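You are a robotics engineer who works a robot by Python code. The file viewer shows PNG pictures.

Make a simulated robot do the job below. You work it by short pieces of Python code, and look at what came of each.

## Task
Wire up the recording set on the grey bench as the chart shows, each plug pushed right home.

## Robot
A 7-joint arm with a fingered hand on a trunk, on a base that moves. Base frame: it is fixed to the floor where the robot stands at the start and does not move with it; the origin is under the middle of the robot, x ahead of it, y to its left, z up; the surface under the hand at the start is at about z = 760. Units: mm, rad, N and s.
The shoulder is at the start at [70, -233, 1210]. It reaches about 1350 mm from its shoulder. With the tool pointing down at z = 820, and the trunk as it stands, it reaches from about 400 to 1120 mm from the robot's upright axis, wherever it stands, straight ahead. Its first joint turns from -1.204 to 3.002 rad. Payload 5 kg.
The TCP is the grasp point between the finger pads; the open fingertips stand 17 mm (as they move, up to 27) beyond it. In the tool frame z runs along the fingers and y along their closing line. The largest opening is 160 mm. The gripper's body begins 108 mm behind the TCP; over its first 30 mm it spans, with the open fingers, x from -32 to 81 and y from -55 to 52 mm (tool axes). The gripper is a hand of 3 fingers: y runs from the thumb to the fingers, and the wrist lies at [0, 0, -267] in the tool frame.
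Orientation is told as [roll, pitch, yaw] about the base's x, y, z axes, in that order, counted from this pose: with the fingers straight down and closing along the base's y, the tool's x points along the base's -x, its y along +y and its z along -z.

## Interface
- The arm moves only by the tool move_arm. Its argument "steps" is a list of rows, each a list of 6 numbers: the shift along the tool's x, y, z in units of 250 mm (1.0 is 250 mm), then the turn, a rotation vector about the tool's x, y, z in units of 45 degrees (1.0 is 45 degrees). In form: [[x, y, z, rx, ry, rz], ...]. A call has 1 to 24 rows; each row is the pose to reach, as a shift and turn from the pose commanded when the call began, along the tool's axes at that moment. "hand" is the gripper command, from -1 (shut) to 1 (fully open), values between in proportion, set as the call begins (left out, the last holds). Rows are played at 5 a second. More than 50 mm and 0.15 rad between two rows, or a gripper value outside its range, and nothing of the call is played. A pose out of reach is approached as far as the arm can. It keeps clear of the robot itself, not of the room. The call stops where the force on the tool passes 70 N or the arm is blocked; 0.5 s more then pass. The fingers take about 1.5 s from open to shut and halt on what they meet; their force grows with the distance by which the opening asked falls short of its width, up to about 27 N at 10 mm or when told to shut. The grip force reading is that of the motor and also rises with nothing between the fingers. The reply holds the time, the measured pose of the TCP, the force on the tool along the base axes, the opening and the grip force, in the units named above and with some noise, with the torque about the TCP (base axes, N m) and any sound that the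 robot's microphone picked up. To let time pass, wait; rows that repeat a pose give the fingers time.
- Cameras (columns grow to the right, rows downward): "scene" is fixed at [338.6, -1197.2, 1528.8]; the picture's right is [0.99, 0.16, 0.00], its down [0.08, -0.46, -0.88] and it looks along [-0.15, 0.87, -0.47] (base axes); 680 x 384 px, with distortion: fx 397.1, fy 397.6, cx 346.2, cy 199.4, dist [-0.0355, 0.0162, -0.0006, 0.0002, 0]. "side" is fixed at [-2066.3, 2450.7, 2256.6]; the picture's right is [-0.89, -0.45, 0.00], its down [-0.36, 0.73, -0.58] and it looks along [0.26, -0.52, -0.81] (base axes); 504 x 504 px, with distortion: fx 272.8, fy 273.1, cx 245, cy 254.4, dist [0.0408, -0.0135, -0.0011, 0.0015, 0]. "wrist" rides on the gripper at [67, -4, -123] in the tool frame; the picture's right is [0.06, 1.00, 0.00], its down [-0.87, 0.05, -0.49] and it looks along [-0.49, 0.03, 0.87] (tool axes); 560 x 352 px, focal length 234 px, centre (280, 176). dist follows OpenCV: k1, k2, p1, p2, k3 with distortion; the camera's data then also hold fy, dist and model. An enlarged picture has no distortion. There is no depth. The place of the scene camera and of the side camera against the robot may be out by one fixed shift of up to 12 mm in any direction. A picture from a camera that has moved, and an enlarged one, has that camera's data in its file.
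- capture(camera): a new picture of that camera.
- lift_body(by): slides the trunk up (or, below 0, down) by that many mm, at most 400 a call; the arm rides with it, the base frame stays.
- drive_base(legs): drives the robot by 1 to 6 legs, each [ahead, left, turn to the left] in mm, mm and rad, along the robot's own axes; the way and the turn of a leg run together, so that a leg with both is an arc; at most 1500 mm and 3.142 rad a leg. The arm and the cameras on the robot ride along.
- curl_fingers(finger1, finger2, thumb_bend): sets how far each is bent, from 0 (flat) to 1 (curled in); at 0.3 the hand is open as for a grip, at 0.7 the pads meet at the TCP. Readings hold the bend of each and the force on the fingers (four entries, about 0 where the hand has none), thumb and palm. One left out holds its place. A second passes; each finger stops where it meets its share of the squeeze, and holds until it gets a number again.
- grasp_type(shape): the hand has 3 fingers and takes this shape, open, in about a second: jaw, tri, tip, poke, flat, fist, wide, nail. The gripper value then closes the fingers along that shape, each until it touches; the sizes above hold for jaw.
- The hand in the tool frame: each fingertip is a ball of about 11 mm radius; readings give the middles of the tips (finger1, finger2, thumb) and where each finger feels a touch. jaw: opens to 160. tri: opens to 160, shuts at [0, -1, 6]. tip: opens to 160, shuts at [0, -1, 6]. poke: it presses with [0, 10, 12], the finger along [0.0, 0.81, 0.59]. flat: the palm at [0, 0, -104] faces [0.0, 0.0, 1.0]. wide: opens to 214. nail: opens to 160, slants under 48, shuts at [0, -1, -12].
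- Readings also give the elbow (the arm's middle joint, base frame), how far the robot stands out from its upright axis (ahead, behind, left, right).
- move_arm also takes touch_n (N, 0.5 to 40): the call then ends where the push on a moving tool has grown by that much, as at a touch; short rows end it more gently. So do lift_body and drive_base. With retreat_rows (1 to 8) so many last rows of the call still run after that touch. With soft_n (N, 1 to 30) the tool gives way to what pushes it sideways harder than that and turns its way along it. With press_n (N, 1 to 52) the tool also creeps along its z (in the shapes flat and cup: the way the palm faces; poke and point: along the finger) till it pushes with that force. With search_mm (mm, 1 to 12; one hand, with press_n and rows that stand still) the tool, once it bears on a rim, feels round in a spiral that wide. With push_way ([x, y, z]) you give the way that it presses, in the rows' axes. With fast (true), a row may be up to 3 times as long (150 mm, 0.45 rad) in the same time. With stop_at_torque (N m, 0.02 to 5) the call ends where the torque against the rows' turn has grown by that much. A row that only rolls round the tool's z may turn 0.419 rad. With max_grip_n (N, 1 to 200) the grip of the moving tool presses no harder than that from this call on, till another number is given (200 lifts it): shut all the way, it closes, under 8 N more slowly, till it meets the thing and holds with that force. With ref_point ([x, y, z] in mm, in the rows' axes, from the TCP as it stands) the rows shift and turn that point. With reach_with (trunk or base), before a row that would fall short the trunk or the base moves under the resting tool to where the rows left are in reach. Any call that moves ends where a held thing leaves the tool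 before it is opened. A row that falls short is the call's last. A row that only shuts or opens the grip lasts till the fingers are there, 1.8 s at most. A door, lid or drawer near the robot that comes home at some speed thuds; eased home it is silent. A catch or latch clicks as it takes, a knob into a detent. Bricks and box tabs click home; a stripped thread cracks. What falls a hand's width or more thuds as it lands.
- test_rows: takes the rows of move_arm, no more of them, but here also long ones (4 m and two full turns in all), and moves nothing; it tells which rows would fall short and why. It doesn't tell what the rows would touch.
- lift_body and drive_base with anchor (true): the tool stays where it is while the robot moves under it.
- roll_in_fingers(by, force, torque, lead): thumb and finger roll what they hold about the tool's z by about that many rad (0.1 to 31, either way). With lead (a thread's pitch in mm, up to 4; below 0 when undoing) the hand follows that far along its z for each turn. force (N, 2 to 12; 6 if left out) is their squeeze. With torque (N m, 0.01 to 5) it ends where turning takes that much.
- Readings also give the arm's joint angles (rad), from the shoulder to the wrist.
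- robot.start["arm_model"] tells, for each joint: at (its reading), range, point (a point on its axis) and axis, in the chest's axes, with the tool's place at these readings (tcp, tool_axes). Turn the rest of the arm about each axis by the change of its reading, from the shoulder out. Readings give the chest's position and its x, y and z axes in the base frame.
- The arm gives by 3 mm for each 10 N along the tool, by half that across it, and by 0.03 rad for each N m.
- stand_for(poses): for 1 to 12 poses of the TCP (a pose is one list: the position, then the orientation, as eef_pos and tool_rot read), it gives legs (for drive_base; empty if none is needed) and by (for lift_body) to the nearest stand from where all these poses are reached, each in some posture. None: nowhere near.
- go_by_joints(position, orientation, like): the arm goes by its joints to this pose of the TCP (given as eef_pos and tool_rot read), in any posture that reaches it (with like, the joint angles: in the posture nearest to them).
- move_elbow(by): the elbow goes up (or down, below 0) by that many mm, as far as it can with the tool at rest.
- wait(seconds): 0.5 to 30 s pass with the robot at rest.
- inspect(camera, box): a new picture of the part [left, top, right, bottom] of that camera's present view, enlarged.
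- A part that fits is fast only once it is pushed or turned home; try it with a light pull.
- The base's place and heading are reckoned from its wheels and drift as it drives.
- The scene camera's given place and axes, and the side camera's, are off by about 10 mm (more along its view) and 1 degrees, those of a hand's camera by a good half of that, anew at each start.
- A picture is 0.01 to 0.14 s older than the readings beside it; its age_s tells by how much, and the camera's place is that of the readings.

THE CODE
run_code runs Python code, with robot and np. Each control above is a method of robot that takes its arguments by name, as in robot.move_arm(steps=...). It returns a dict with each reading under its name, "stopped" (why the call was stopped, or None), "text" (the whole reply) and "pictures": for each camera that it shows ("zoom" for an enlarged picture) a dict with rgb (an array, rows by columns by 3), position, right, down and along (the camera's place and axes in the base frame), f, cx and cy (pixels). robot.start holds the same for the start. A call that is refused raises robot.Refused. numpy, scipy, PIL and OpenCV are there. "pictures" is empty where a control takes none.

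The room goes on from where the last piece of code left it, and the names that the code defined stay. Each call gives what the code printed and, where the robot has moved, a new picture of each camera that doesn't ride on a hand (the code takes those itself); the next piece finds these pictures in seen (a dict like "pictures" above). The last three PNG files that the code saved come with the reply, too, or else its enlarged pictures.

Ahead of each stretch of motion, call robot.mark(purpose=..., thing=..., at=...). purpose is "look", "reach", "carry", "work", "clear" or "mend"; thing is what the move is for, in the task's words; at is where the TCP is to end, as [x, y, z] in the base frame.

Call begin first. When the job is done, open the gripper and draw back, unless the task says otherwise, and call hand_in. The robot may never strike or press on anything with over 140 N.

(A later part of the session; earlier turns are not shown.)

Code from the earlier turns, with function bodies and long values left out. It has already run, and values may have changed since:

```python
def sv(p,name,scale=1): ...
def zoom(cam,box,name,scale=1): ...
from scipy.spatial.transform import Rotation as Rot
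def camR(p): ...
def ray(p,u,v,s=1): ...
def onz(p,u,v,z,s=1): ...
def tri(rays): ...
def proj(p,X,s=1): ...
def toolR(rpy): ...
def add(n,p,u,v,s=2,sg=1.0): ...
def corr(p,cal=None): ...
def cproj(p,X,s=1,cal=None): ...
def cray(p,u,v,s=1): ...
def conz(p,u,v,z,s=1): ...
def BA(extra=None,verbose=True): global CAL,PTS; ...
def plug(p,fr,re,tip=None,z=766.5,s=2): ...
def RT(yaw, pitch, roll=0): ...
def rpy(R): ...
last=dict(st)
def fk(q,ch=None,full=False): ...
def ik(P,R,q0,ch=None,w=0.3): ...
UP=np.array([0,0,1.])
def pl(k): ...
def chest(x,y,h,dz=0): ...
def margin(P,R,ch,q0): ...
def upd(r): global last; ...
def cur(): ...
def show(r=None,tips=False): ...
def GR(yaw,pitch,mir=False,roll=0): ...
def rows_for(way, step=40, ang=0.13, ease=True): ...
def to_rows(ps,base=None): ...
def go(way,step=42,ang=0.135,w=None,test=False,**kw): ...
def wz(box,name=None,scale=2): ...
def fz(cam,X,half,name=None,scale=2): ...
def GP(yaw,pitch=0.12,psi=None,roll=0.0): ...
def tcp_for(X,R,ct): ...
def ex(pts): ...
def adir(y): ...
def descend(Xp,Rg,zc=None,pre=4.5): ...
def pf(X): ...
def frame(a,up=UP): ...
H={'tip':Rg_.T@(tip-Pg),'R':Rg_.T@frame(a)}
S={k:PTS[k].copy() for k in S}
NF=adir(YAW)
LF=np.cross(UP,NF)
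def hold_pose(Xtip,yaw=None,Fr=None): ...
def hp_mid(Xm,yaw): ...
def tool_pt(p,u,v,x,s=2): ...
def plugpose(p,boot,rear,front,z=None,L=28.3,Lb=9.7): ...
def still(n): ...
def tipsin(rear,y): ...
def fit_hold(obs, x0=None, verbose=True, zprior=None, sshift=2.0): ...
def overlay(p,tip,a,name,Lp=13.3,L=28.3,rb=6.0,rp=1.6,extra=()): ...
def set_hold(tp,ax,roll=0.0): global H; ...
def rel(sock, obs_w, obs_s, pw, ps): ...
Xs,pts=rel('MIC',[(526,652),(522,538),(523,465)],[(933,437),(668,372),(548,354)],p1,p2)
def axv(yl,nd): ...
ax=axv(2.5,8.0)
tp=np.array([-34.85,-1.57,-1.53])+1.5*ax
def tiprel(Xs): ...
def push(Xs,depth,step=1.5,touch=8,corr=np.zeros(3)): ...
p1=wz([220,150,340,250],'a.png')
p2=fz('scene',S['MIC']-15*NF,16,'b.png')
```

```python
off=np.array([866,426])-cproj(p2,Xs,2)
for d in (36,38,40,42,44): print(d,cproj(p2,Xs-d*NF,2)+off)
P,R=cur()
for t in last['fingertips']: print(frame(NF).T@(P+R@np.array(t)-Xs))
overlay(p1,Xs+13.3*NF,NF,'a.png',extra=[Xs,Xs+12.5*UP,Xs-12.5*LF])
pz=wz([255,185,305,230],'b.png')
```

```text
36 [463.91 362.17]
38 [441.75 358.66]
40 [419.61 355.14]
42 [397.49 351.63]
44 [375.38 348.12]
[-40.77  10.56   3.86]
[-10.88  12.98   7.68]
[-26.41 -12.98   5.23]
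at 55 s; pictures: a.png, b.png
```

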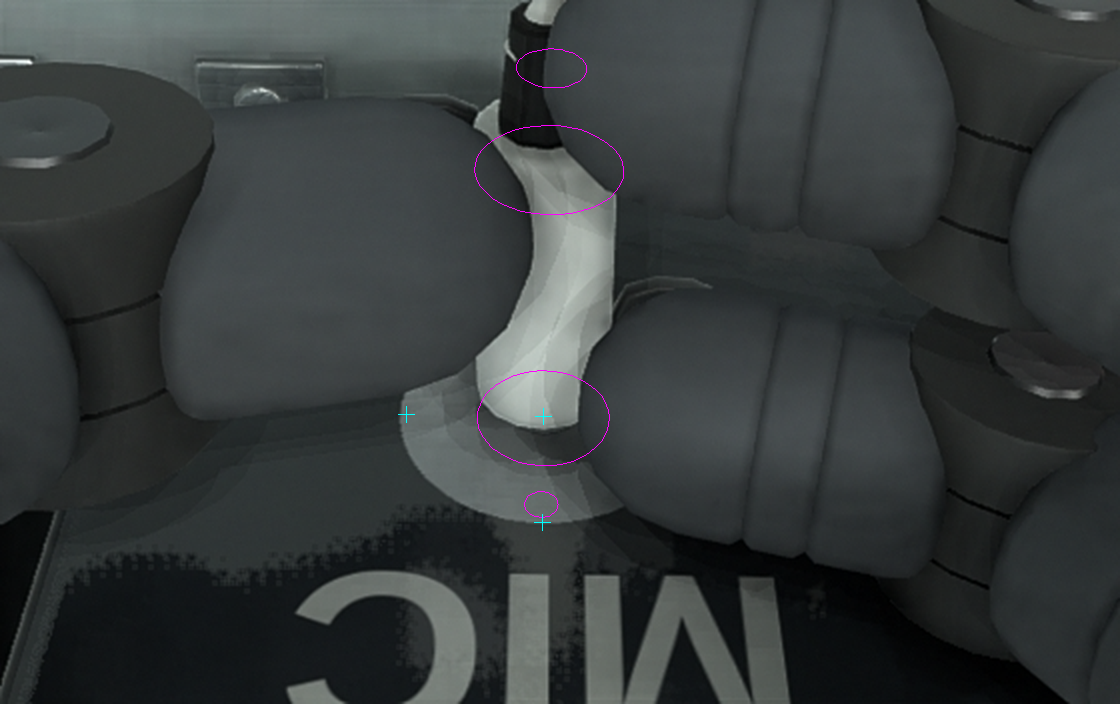

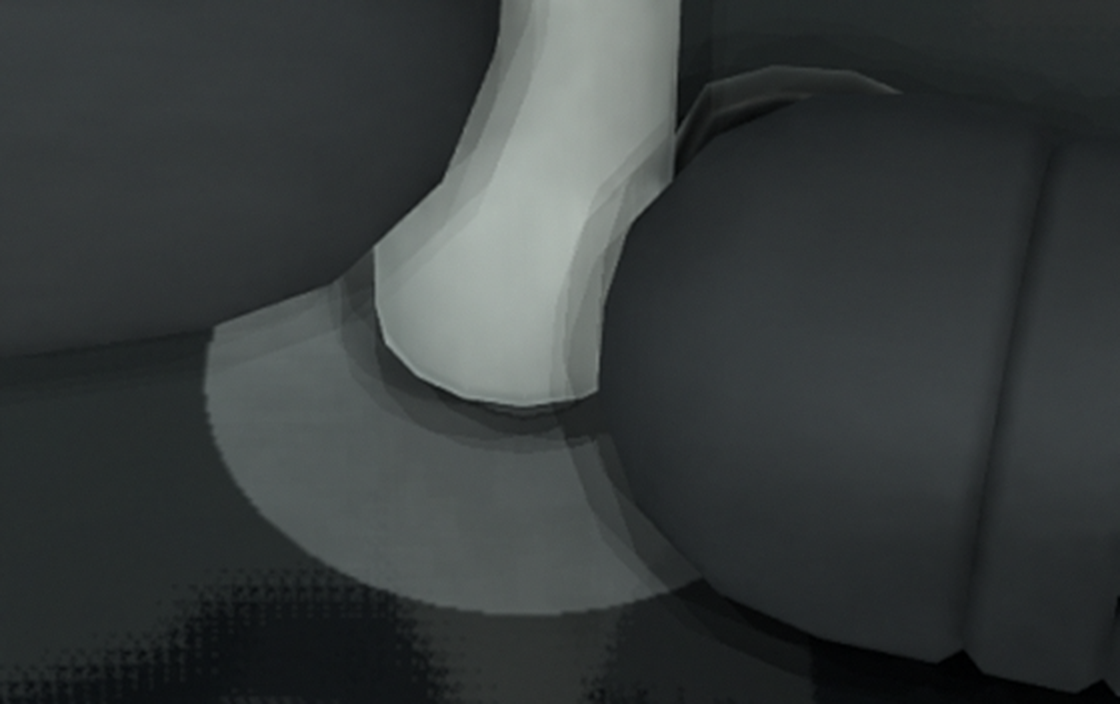

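```python
def turn_about(X,rv,n=4,shift=np.zeros(3),**kw):
    P,R=cur(); ps=[]
    for i in range(1,n+1):
        Q=Rot.from_rotvec(np.array(rv)*i/n).as_matrix(); ps.append((X+Q@(P-X)+shift*i/n,Q@R))
    r=upd(robot.move_arm(steps=to_rows(ps+[ps[-1]]),**kw)); show(); print([l_ for l_ in r['text'].split('\n') if 'sound' in l_ or 'heard' in l_]); return r
r=turn_about(Xs+4*NF,LF*np.radians(3.5)); tiprel(Xs); print(r['text'])
p1=wz([220,150,340,250],'a.png'); p2=fz('scene',S['MIC']-15*NF,16,'b.png')
```

```text
t 56.5 pos [732.2, -193.5, 798.3] rot [0.006, -0.089, -0.165] F [-19.4, 3.6, 4.1] T [-0.08, -0.41, 0.57] w 0.0 grip 20.2 stop None
   q [1.766, 0.672, -1.963, 1.929, -1.248, -0.04, 1.396] tips [[15.1, 7.0, -11.6], [-14.9, 10.7, -11.2], [-0.3, -15.9, -11.0]] ff [5.8, 25.4, 0.0, 0.0, 22.7, 0.0]
[]
tip rel [11.29  0.91  0.16] axis left/up deg [ 0.45 -2.89] F [-19.7    1.08   4.1 ]
t: 56.5
eef_pos: [732.2, -193.5, 798.3]
tool_rot: [0.006, -0.089, -0.165]
wrist_force: [-19.4, 3.6, 4.1]
ft_torque: [-0.08, -0.41, 0.57]
width: 0.0
gripper_force: 20.2
shape: nail
bend: [0.75, 0.74, 0.6]
finger forces: [5.8, 25.4, 0.0, 0.0, 22.7, 0.0]
fingertips: [[15.1, 7.0, -11.6], [-14.9, 10.7, -11.2], [-0.3, -15.9, -11.0]]
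touch: [[12.6, -1.1, -5.1], [-23.8, 38.9, -20.0], [0.7, -8.2, -4.3]]
joint angles: [1.766, 0.672, -1.963, 1.929, -1.248, -0.04, 1.396]
elbow: [524.4, -553.9, 1285.7]
joints allow a turn about the tool's z of: [1.571, -4.538]
trunk travel left (down, up): [-601.0, 339.0]
robot x, y, heading: [-2.4, -3.1, -0.001]
stands out: [769.0, 280.0, 280.0, 652.0]
chest position: [4.2, -3.9, 1209.3]
chest axes: [[1.0, 0.0, -0.0029], [0.0, 1.0, 0.0035], [0.0029, -0.0035, 1.0]]
at 56 s; pictures: scene, side, a.png, b.png
```

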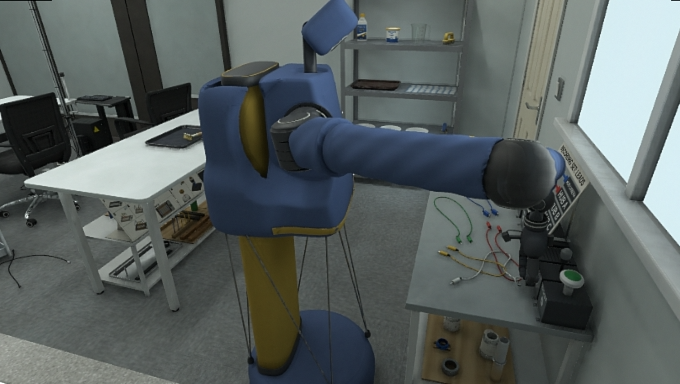

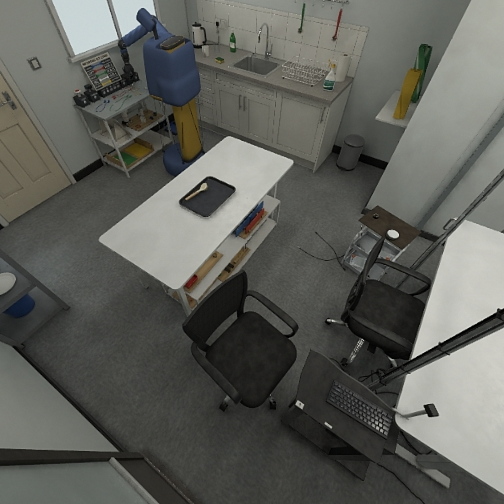

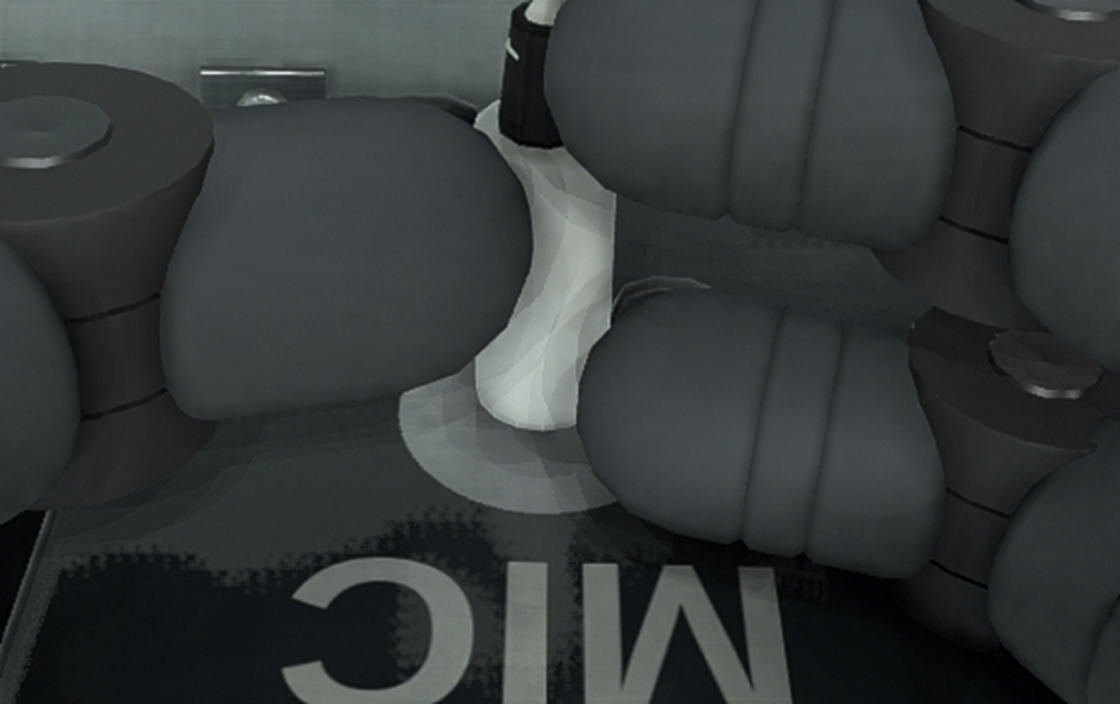

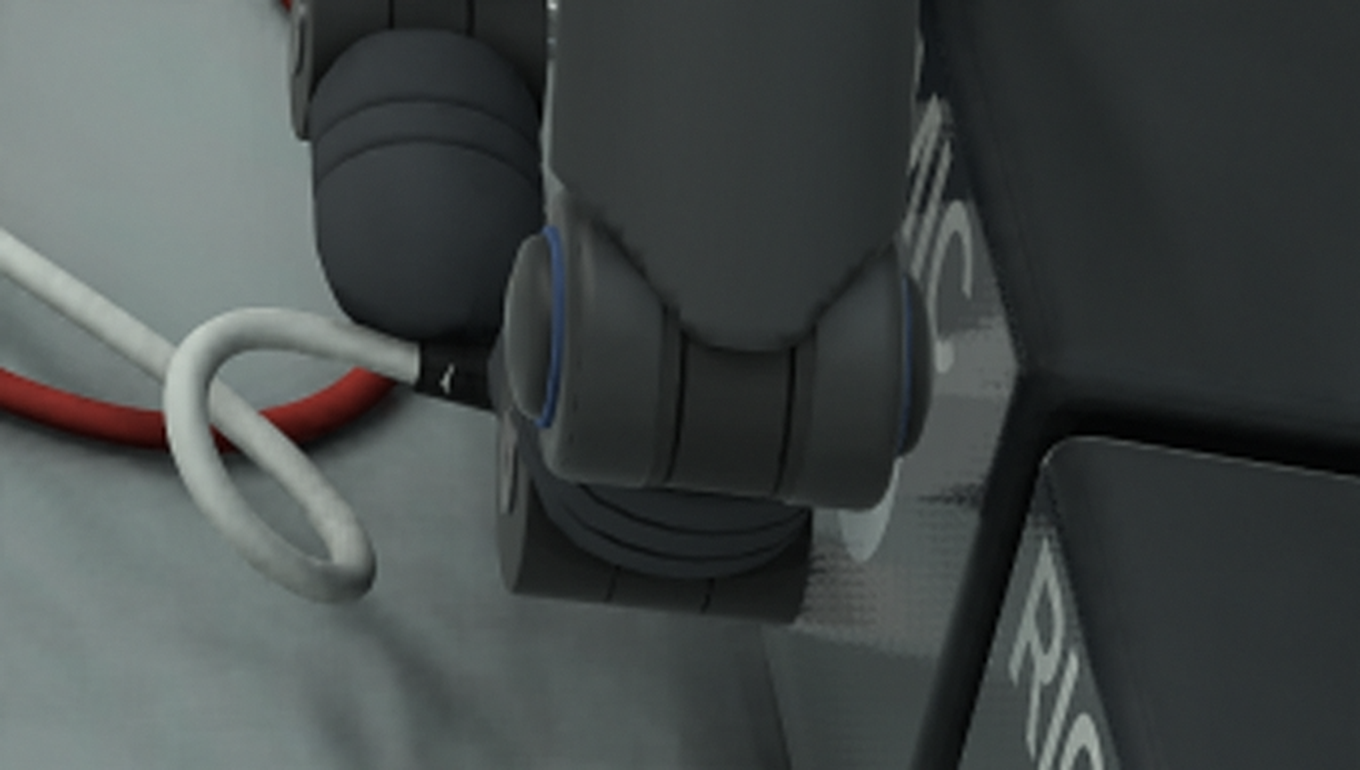

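```python
def shift(v,n=4,hold=2,**kw):
    P,R=cur(); ps=[(P+np.array(v)*i/n,R) for i in range(1,n+1)]
    r=upd(robot.move_arm(steps=to_rows(ps+[ps[-1]]*hold),**kw)); show(); print([l_ for l_ in r['text'].split('\n') if 'sound' in l_ or 'heard' in l_ or 'mean' in l_]); return r
r=shift(-8*NF-0.8*UP,n=4); tiprel(Xs); print(last.get('touch'))
p1=wz([220,150,340,250],'a.png'); p2=fz('scene',S['MIC']-15*NF,16,'b.png')
```

```text
t 57.7 pos [730.8, -192.4, 797.4] rot [0.004, -0.084, -0.169] F [4.0, -2.9, 1.1] T [0.02, -0.1, 0.18] w 0.0 grip 20.1 stop None
   q [1.766, 0.672, -1.958, 1.934, -1.253, -0.038, 1.408] tips [[15.2, 7.4, -9.7], [-14.9, 10.7, -11.2], [-0.3, -15.9, -11.0]] ff [4.6, 13.5, 0.0, 0.0, 21.3, 0.0]
['mean force: [3.12, -1.84, 1.01]']
tip rel [ 9.77  1.68 -0.91] axis left/up deg [ 0.21 -3.18] F [ 4.34 -2.36  1.1 ]
[[13.3, -1.4, -4.4], [-22.0, 3.9, -1.5], [-1.7, -7.7, -2.1]]
at 58 s; pictures: scene, side, a.png, b.png
```

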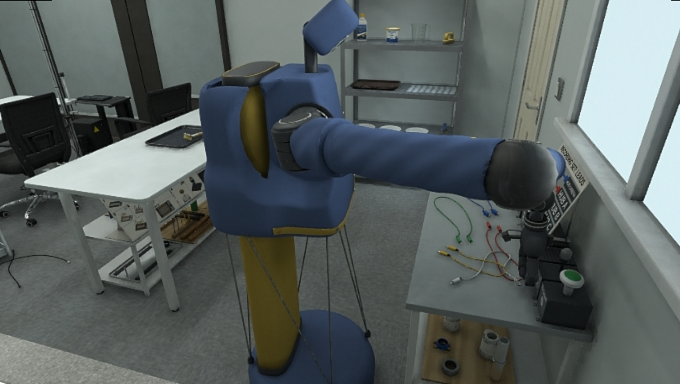

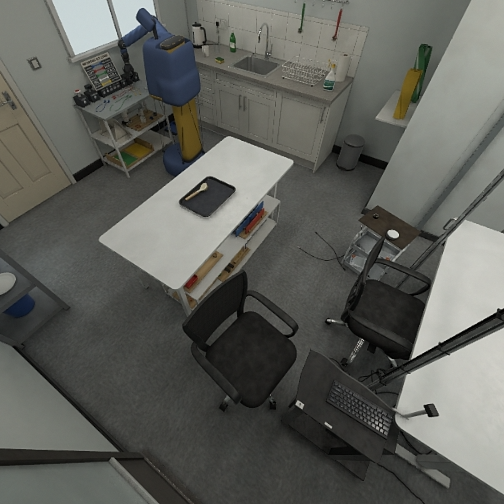

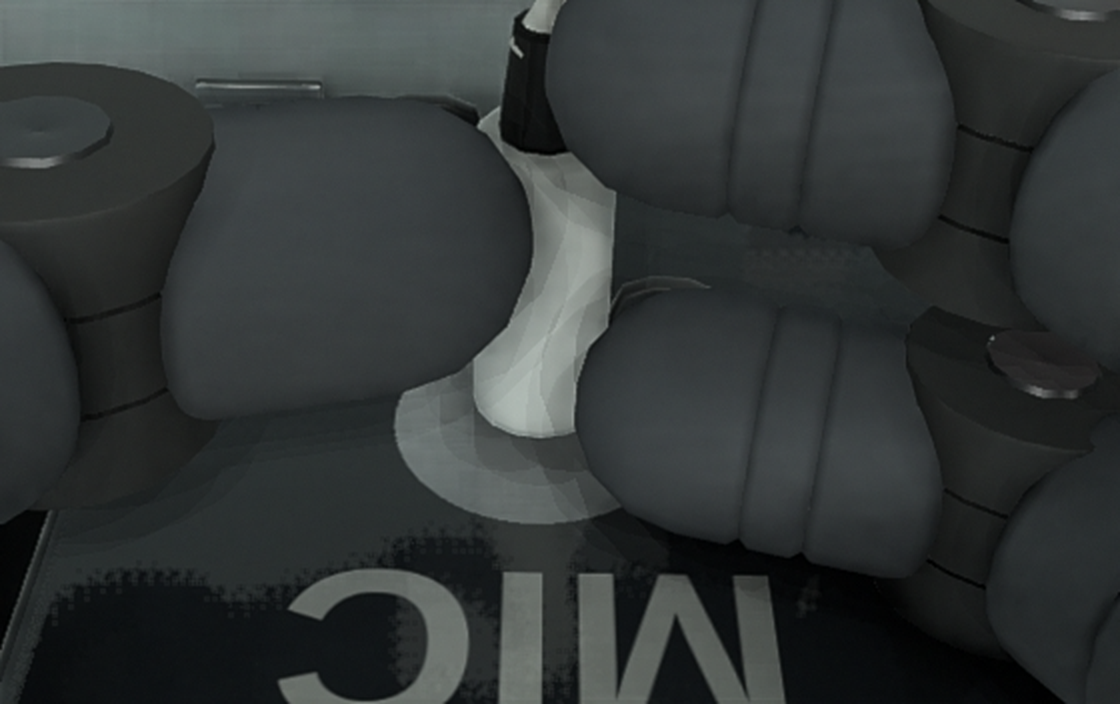

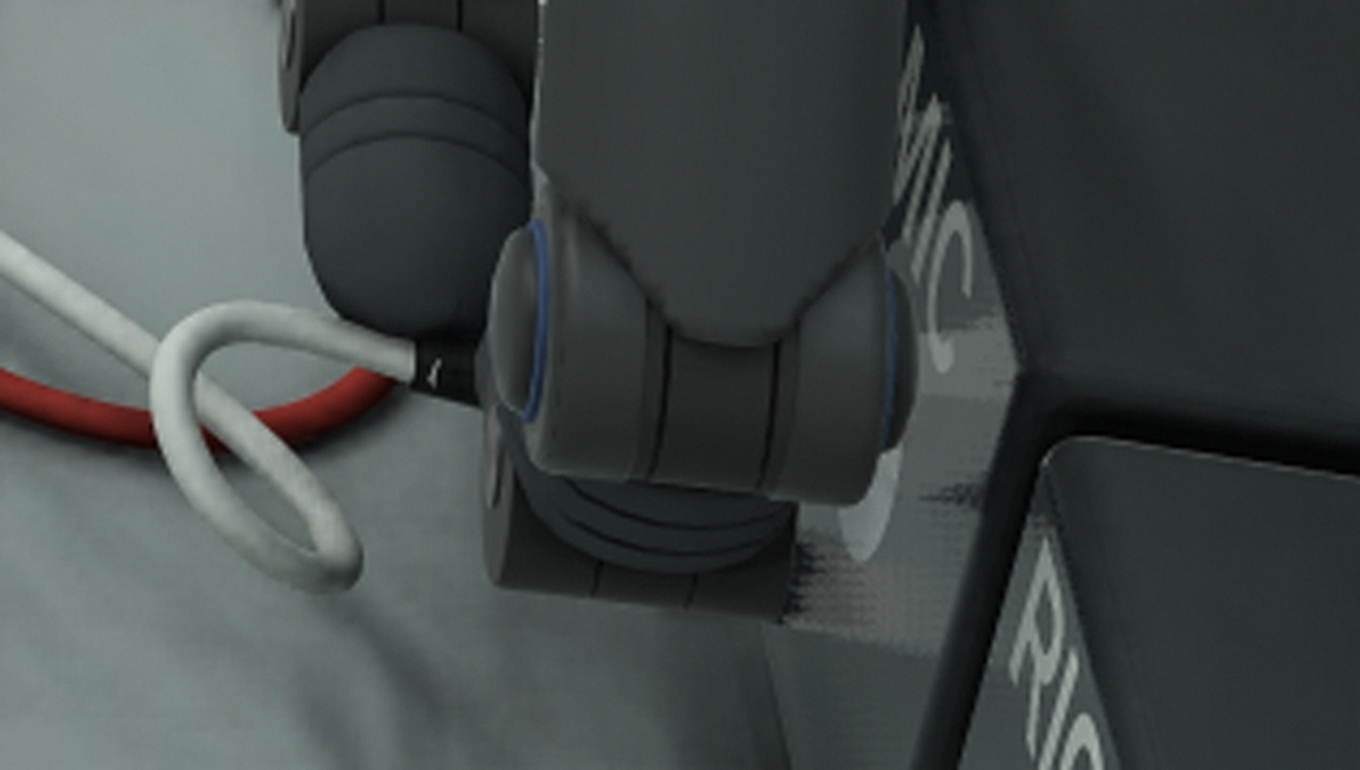

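```python
P,R=cur()
r=upd(robot.move_arm(steps=to_rows([(P+1.0*NF,R)]*3),hand=17/80-1)); show()
P,R=cur(); Q=Rot.from_rotvec(UP*np.radians(4)).as_matrix()@Rot.from_rotvec(-LF*np.radians(1.5)).as_matrix()
go([(P-4.5*NF,Q@R)],step=2.5)
P,R=cur()
for t in last['fingertips']: print(frame(NF).T@(P+R@np.array(t)-Xs))
p1=wz([220,150,340,250],'a.png'); p2=fz('scene',S['MIC']-15*NF,16,'b.png'); overlay(p1,Xs+13.3*NF,NF,'c.png',extra=[Xs,Xs+12.5*UP,Xs-12.5*LF,Xs+12.5*LF])
```

```text
t 58.8 pos [730.9, -194.7, 796.9] rot [0.006, -0.083, -0.173] F [-2.6, -0.9, 0.2] T [0.01, -0.1, 0.07] w 17.9 grip 0.0 stop None
   q [1.765, 0.672, -1.96, 1.93, -1.253, -0.035, 1.408] tips [[14.9, 19.1, -11.8], [-14.6, 21.4, -12.1], [0.6, -21.0, -13.5]] ff [0.0, 2.3, 0.0, 0.1, 0.0, 0.0]
t 59.6 pos [727.4, -193.4, 799.4] rot [0.002, -0.11, -0.106] F [0.1, 0.3, 0.0] T [-0.02, 0.01, 0.0] w 17.8 grip 0.0 stop None
   q [1.77, 0.681, -1.962, 1.962, -1.244, -0.07, 1.361] tips [[14.9, 19.1, -11.8], [-15.2, 20.3, -10.5], [-0.4, -19.8, -14.7]] ff [0.0, 0.1, 0.1, 0.0, 0.0, 0.0]
[-46.02  21.91   6.86]
[-16.    23.8    8.87]
[-30.24 -16.64  11.34]
at 60 s; pictures: scene, side, a.png, b.png, c.png
```

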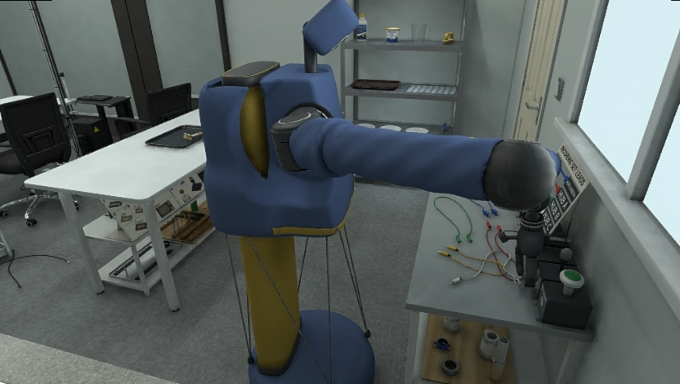

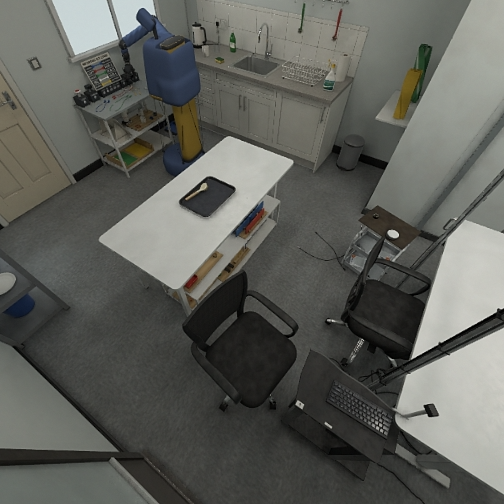

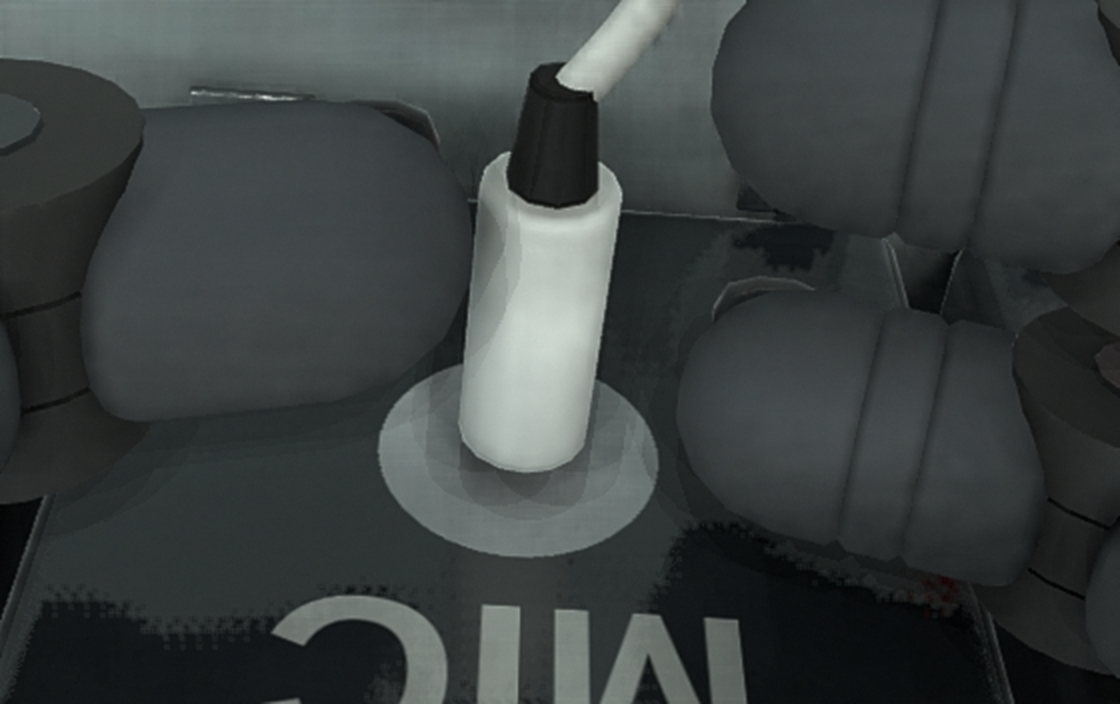

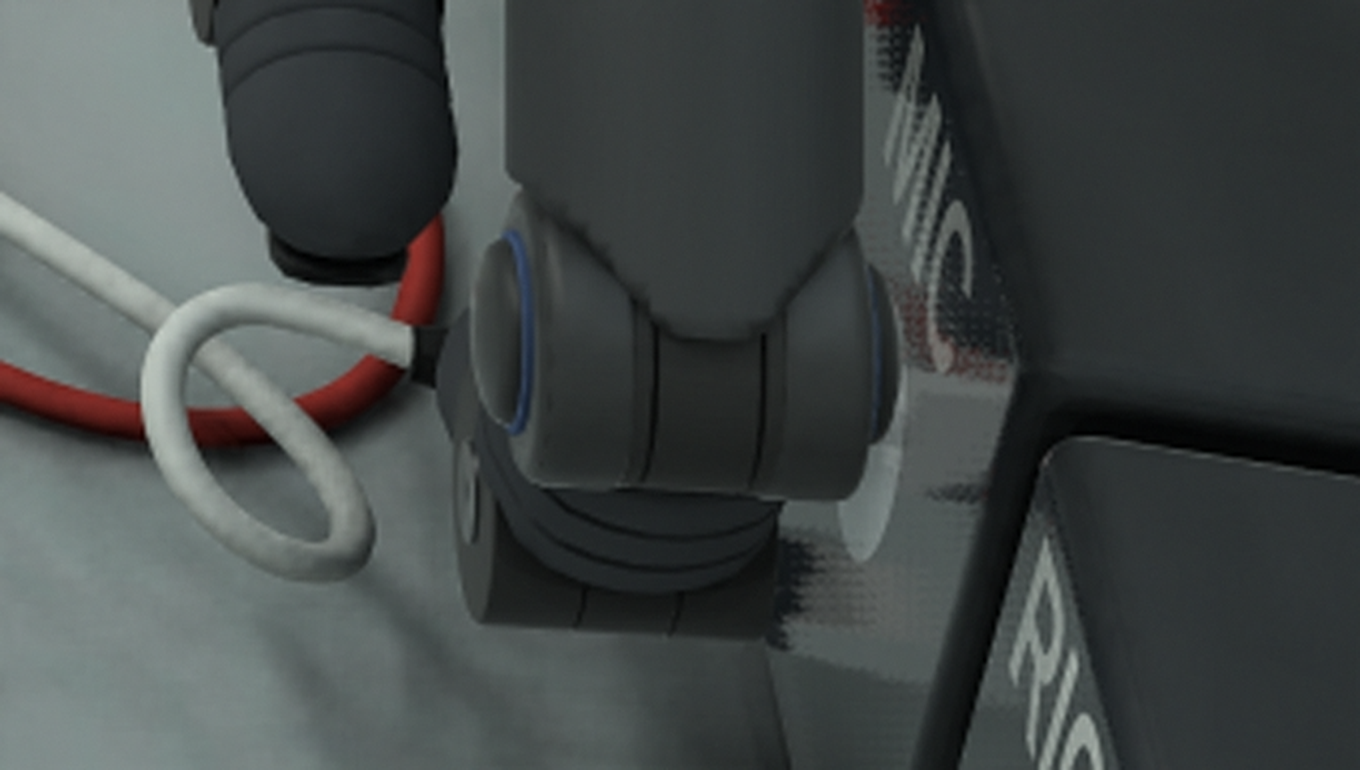

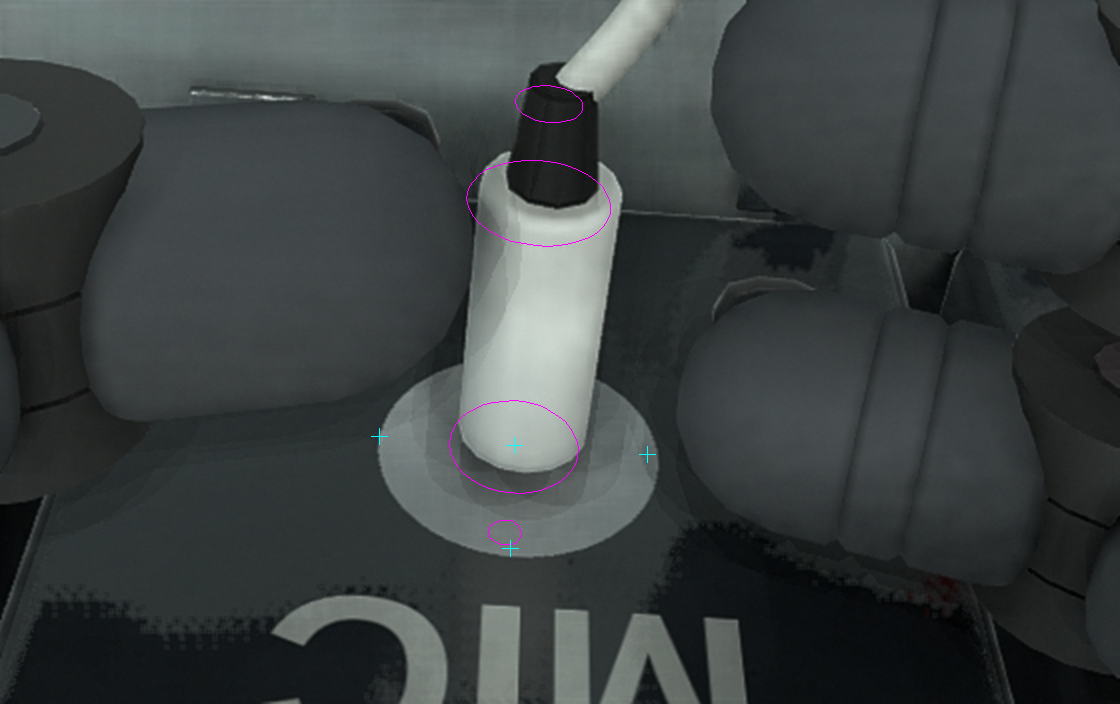

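```python
P,R=cur()
go([(P-2.8*LF-3.0*UP,R)],step=2)
r=upd(robot.move_arm(steps=still(3),hand=-1,max_grip_n=200)); show(); print(last.get('touch'))
def tips_s(Xs):
    P,R=cur(); F=frame(NF); print('tips',[F.T@(P+R@np.array(t)-Xs) for t in last['fingertips']],'touch',[None if t is None else F.T@(P+R@np.array(t)-Xs) for t in last.get('touch',[])],'F',F.T@np.array(last['wrist_force']))
tips_s(Xs)
p1=wz([220,150,340,250],'a.png')
r=shift(12*NF,n=8,touch_n=32); tips_s(Xs)
p1=wz([220,150,340,250],'b.png'); p2=fz('scene',S['MIC']-15*NF,16,'c.png')
```

```text
t 60.5 pos [726.9, -197.3, 795.8] rot [0.002, -0.11, -0.107] F [-0.6, -0.7, -0.1] T [0.03, 0.05, -0.01] w 17.9 grip 0.2 stop None
   q [1.765, 0.686, -1.963, 1.962, -1.243, -0.073, 1.356] tips [[14.9, 19.1, -11.8], [-15.3, 18.8, -12.5], [-0.4, -19.8, -14.7]] ff [0.1, 0.0, 0.0, 0.0, 0.0, 0.0]
t 62.0 pos [726.6, -197.1, 795.7] rot [0.002, -0.11, -0.107] F [-0.1, 1.8, 0.2] T [0.0, 0.0, -0.04] w 3.9 grip 20.3 stop None
   q [1.765, 0.686, -1.963, 1.962, -1.243, -0.073, 1.358] tips [[15.4, 9.2, -12.4], [-15.0, 12.3, -11.7], [0.1, -13.7, -15.0]] ff [0.8, 8.1, 0.0, 0.1, 15.6, 0.0]
[[9.7, 1.7, -9.0], [-17.6, 5.1, -6.2], [-2.3, -6.3, -7.5]]
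tips [array([-46.67,   8.24,   3.68]), array([-16.45,  12.01,   6.33]), array([-31.24, -14.33,   7.9 ])] touch [array([-40.46,   0.88,   0.91]), array([-13.1 ,   4.89,   1.13]), array([-28.2 ,  -6.85,   0.72])] F [-0.33  1.77  0.2 ]
t 64.2 pos [730.6, -196.4, 794.7] rot [0.001, -0.108, -0.1] F [-30.9, 5.4, 4.5] T [-0.03, -0.19, -0.07] w 1.1 grip 27.2 stop None
   q [1.768, 0.677, -1.974, 1.943, -1.234, -0.065, 1.342] tips [[15.3, 8.6, -10.9], [-14.9, 12.0, -11.8], [0.1, -13.7, -15.0]] ff [6.4, 13.6, 0.0, 0.0, 27.0, 0.0]
['mean force: [-29.64, 4.79, 3.55]', 'heard: snap']
tips [array([-42.55,   8.76,   1.22]), array([-12.73,  13.02,   5.38]), array([-27.24, -13.12,   6.92])] touch [array([-37.35,   2.41,  -1.46]), array([-10.44,   4.78,   0.36]), array([-22.35,  -4.06,  -0.67])] F [-31.34   1.39   4.5 ]
at 64 s; pictures: scene, side, a.png, b.png, c.png
```

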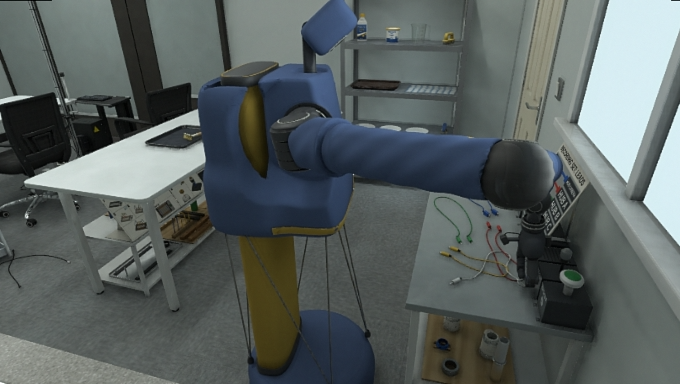

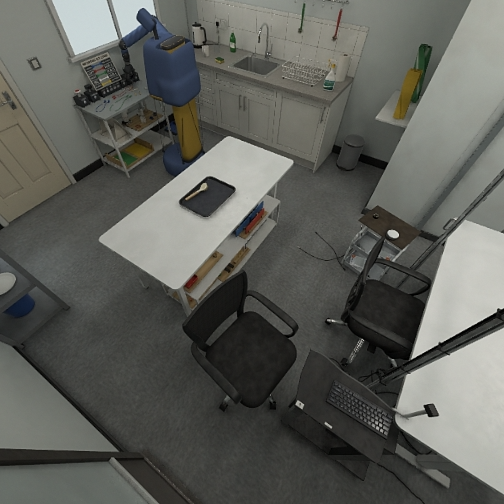

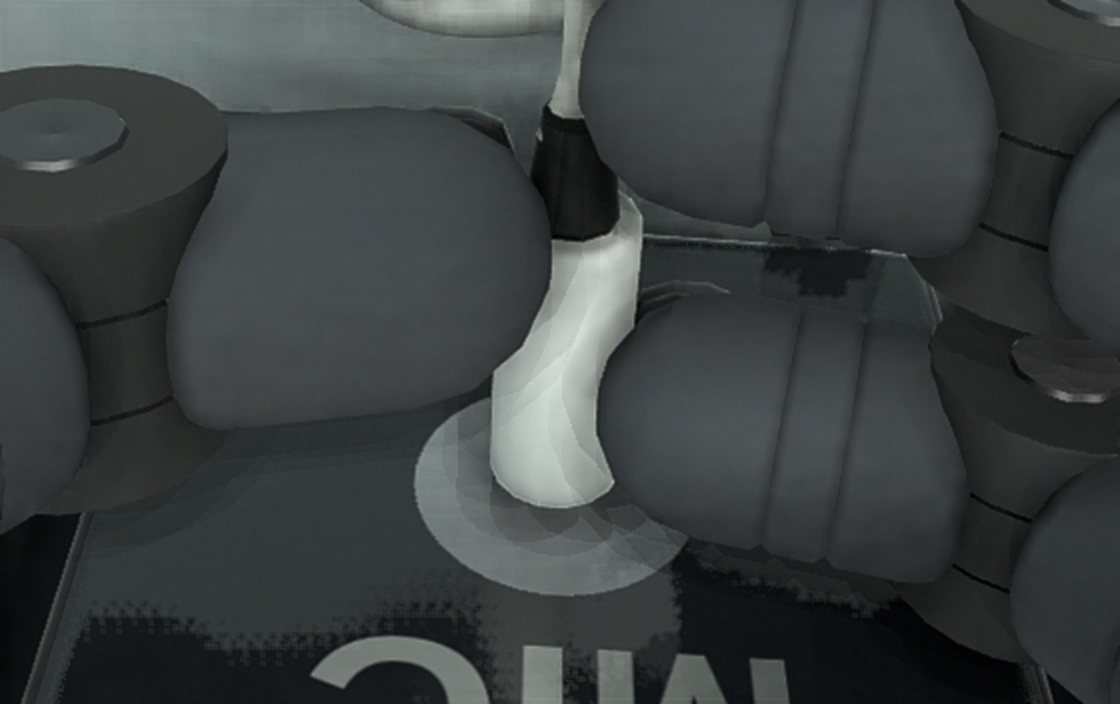

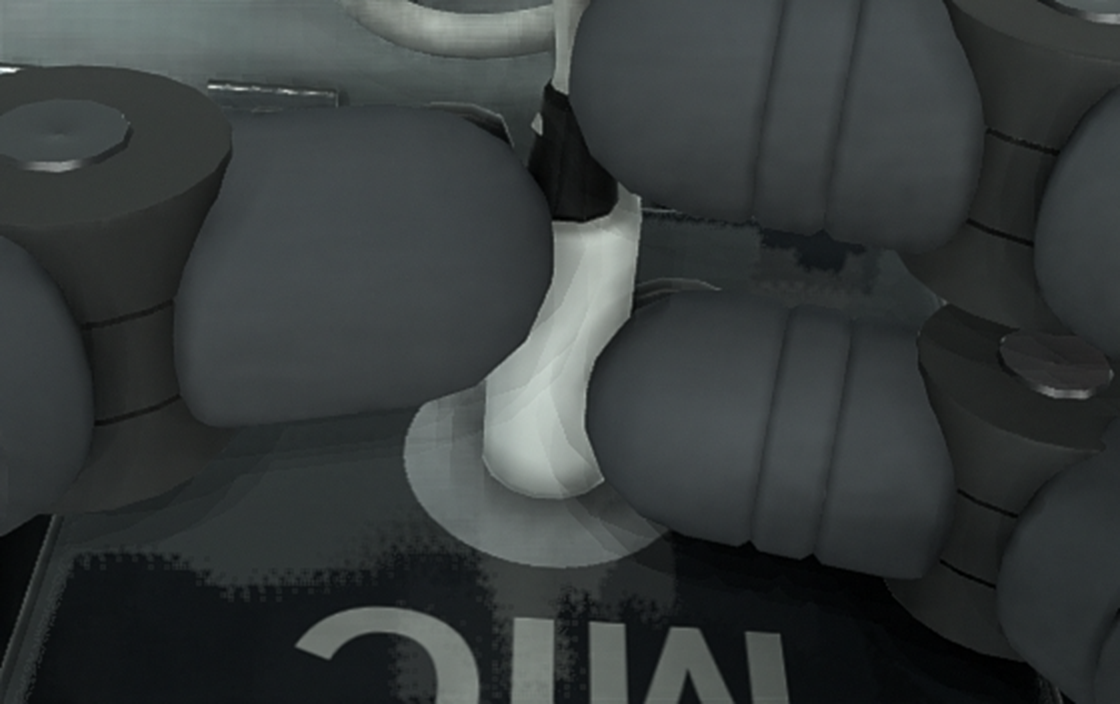

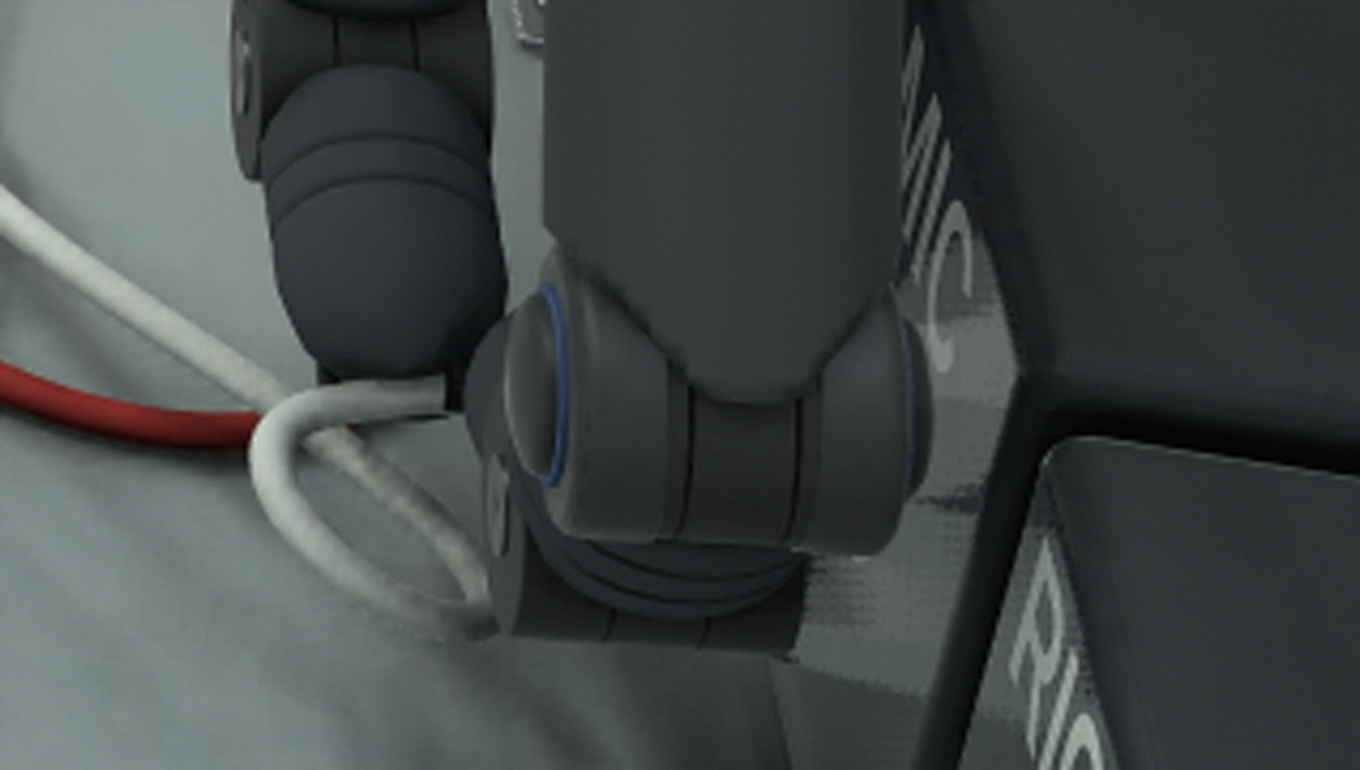

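```python
r=shift(-10.5*NF+1.0*UP,n=4); tips_s(Xs)
p1=wz([220,150,340,250],'a.png')
robot.mark(purpose='clear',thing='white plug in MIC',at=list(cur()[0]-40*NF+[0,0,50]))
P,R=cur()
r=upd(robot.move_arm(steps=to_rows([(P+1.0*NF,R)]*3),hand=24/80-1)); show()
P,R=cur()
go([(P-6*NF+[0,0,20],R),(P-25*NF+[0,0,50],R)],step=20)
p1=wz([200,90,380,230],'b.png'); p2=fz('scene',S['MIC']-15*NF,16,'c.png')
off=np.array([866,426])-cproj(p2,Xs,2)
for d in (0,28.3,38): print(d,cproj(p2,Xs-d*NF,2)+off)
```

```text
t 65.5 pos [729.2, -195.1, 794.8] rot [0.002, -0.108, -0.107] F [2.9, -0.8, -0.3] T [-0.01, 0.08, -0.02] w 0.4 grip 26.8 stop None
   q [1.77, 0.681, -1.969, 1.955, -1.239, -0.068, 1.356] tips [[14.8, 6.9, -11.0], [-14.9, 12.0, -11.8], [0.2, -14.2, -13.6]] ff [3.2, 11.8, 0.0, 0.1, 26.3, 0.0]
['mean force: [1.82, -0.43, 0.18]']
tips [array([-43.52,   8.28,   1.48]), array([-14.2 ,  14.02,   5.49]), array([-28.83, -12.51,   5.6 ])] touch [array([-38.4 ,   3.4 ,  -2.11]), array([-10.98,   5.9 ,  -0.33]), array([-25.76,  -4.62,  -1.98])] F [ 2.98 -0.42 -0.3 ]
t 66.5 pos [728.9, -195.1, 795.3] rot [0.002, -0.11, -0.105] F [-0.4, 0.6, -0.7] T [-0.02, 0.0, -0.03] w 23.4 grip 0.0 stop None
   q [1.77, 0.682, -1.969, 1.957, -1.239, -0.07, 1.354] tips [[15.2, 23.0, -11.5], [-14.9, 23.6, -11.8], [0.0, -23.7, -13.4]] ff [0.0, 0.0, 0.0, 0.0, 0.1, 0.0]
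t 67.7 pos [704.3, -193.5, 845.5] rot [0.003, -0.11, -0.107] F [0.5, 0.9, -0.3] T [-0.01, 0.02, 0.01] w 23.5 grip 0.0 stop None
   q [1.88, 0.688, -2.004, 2.042, -1.243, -0.005, 1.424] tips [[15.2, 23.0, -11.5], [-14.9, 23.6, -11.8], [0.0, -23.7, -13.4]] ff [0.0, 0.1, 0.0, 0.1, 0.0, 0.0]
0 [866. 426.]
28.3 [549.41 375.75]
38 [441.75 358.66]
at 68 s; pictures: scene, side, a.png, b.png, c.png
```

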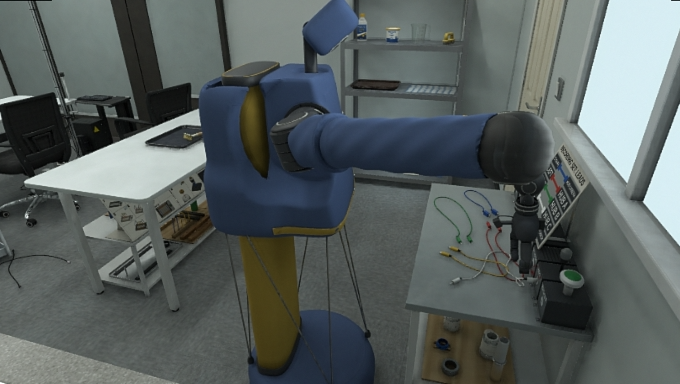

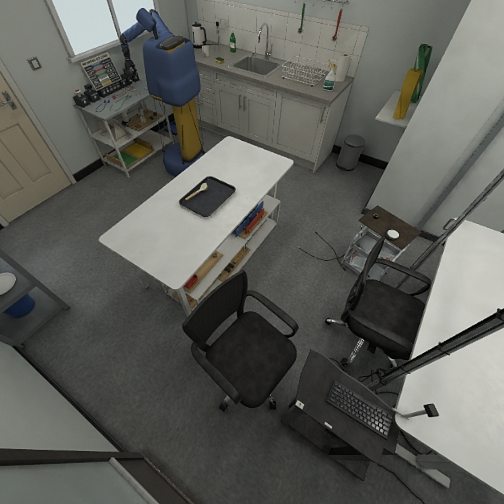

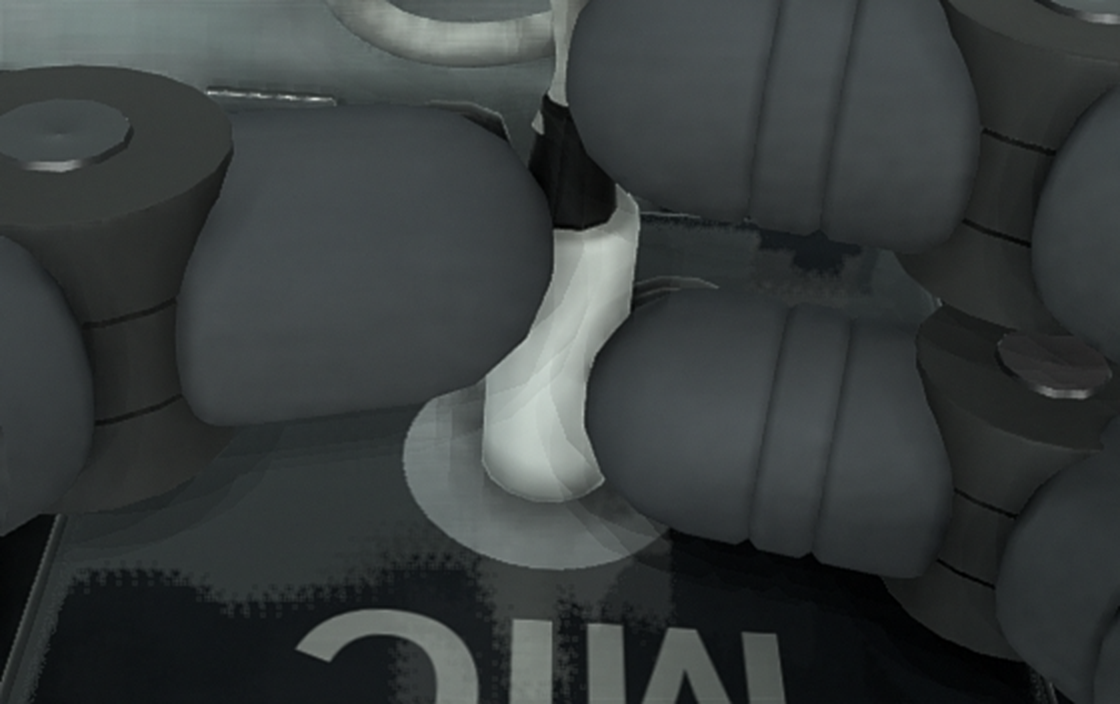

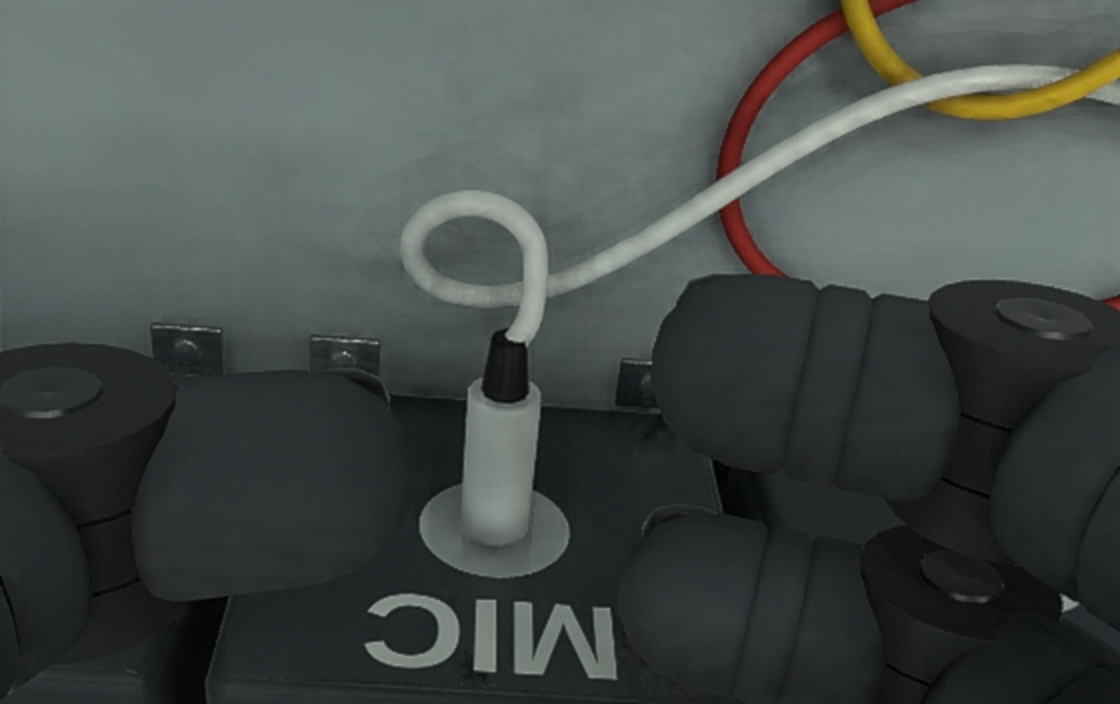

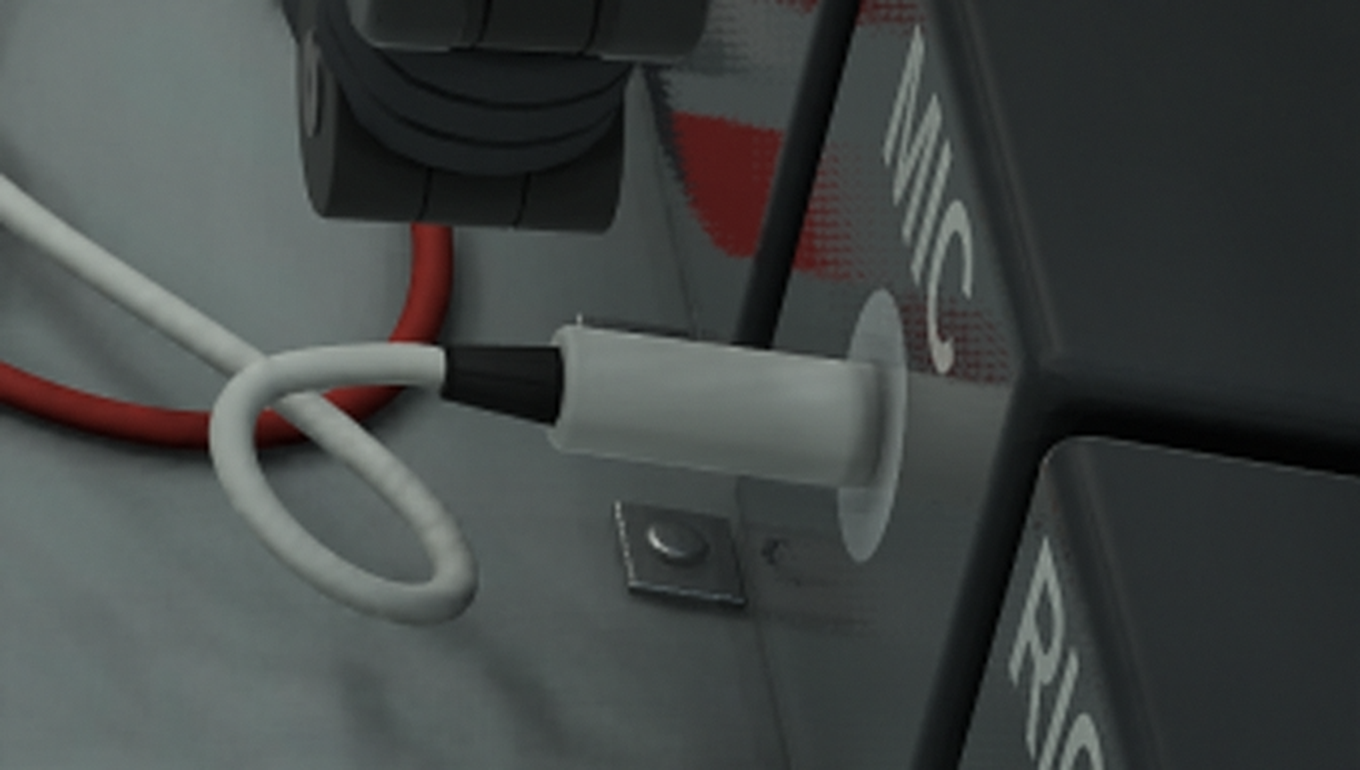

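```python
q1=fz('scene',[540,-90,765],40,'a.png'); q2=fz('scene',[560,-140,765],20,'b.png'); q3=fz('side',[620,0,770],22,'c.png')
```

```text
at 68 s; pictures: a.png, b.png, c.png
```

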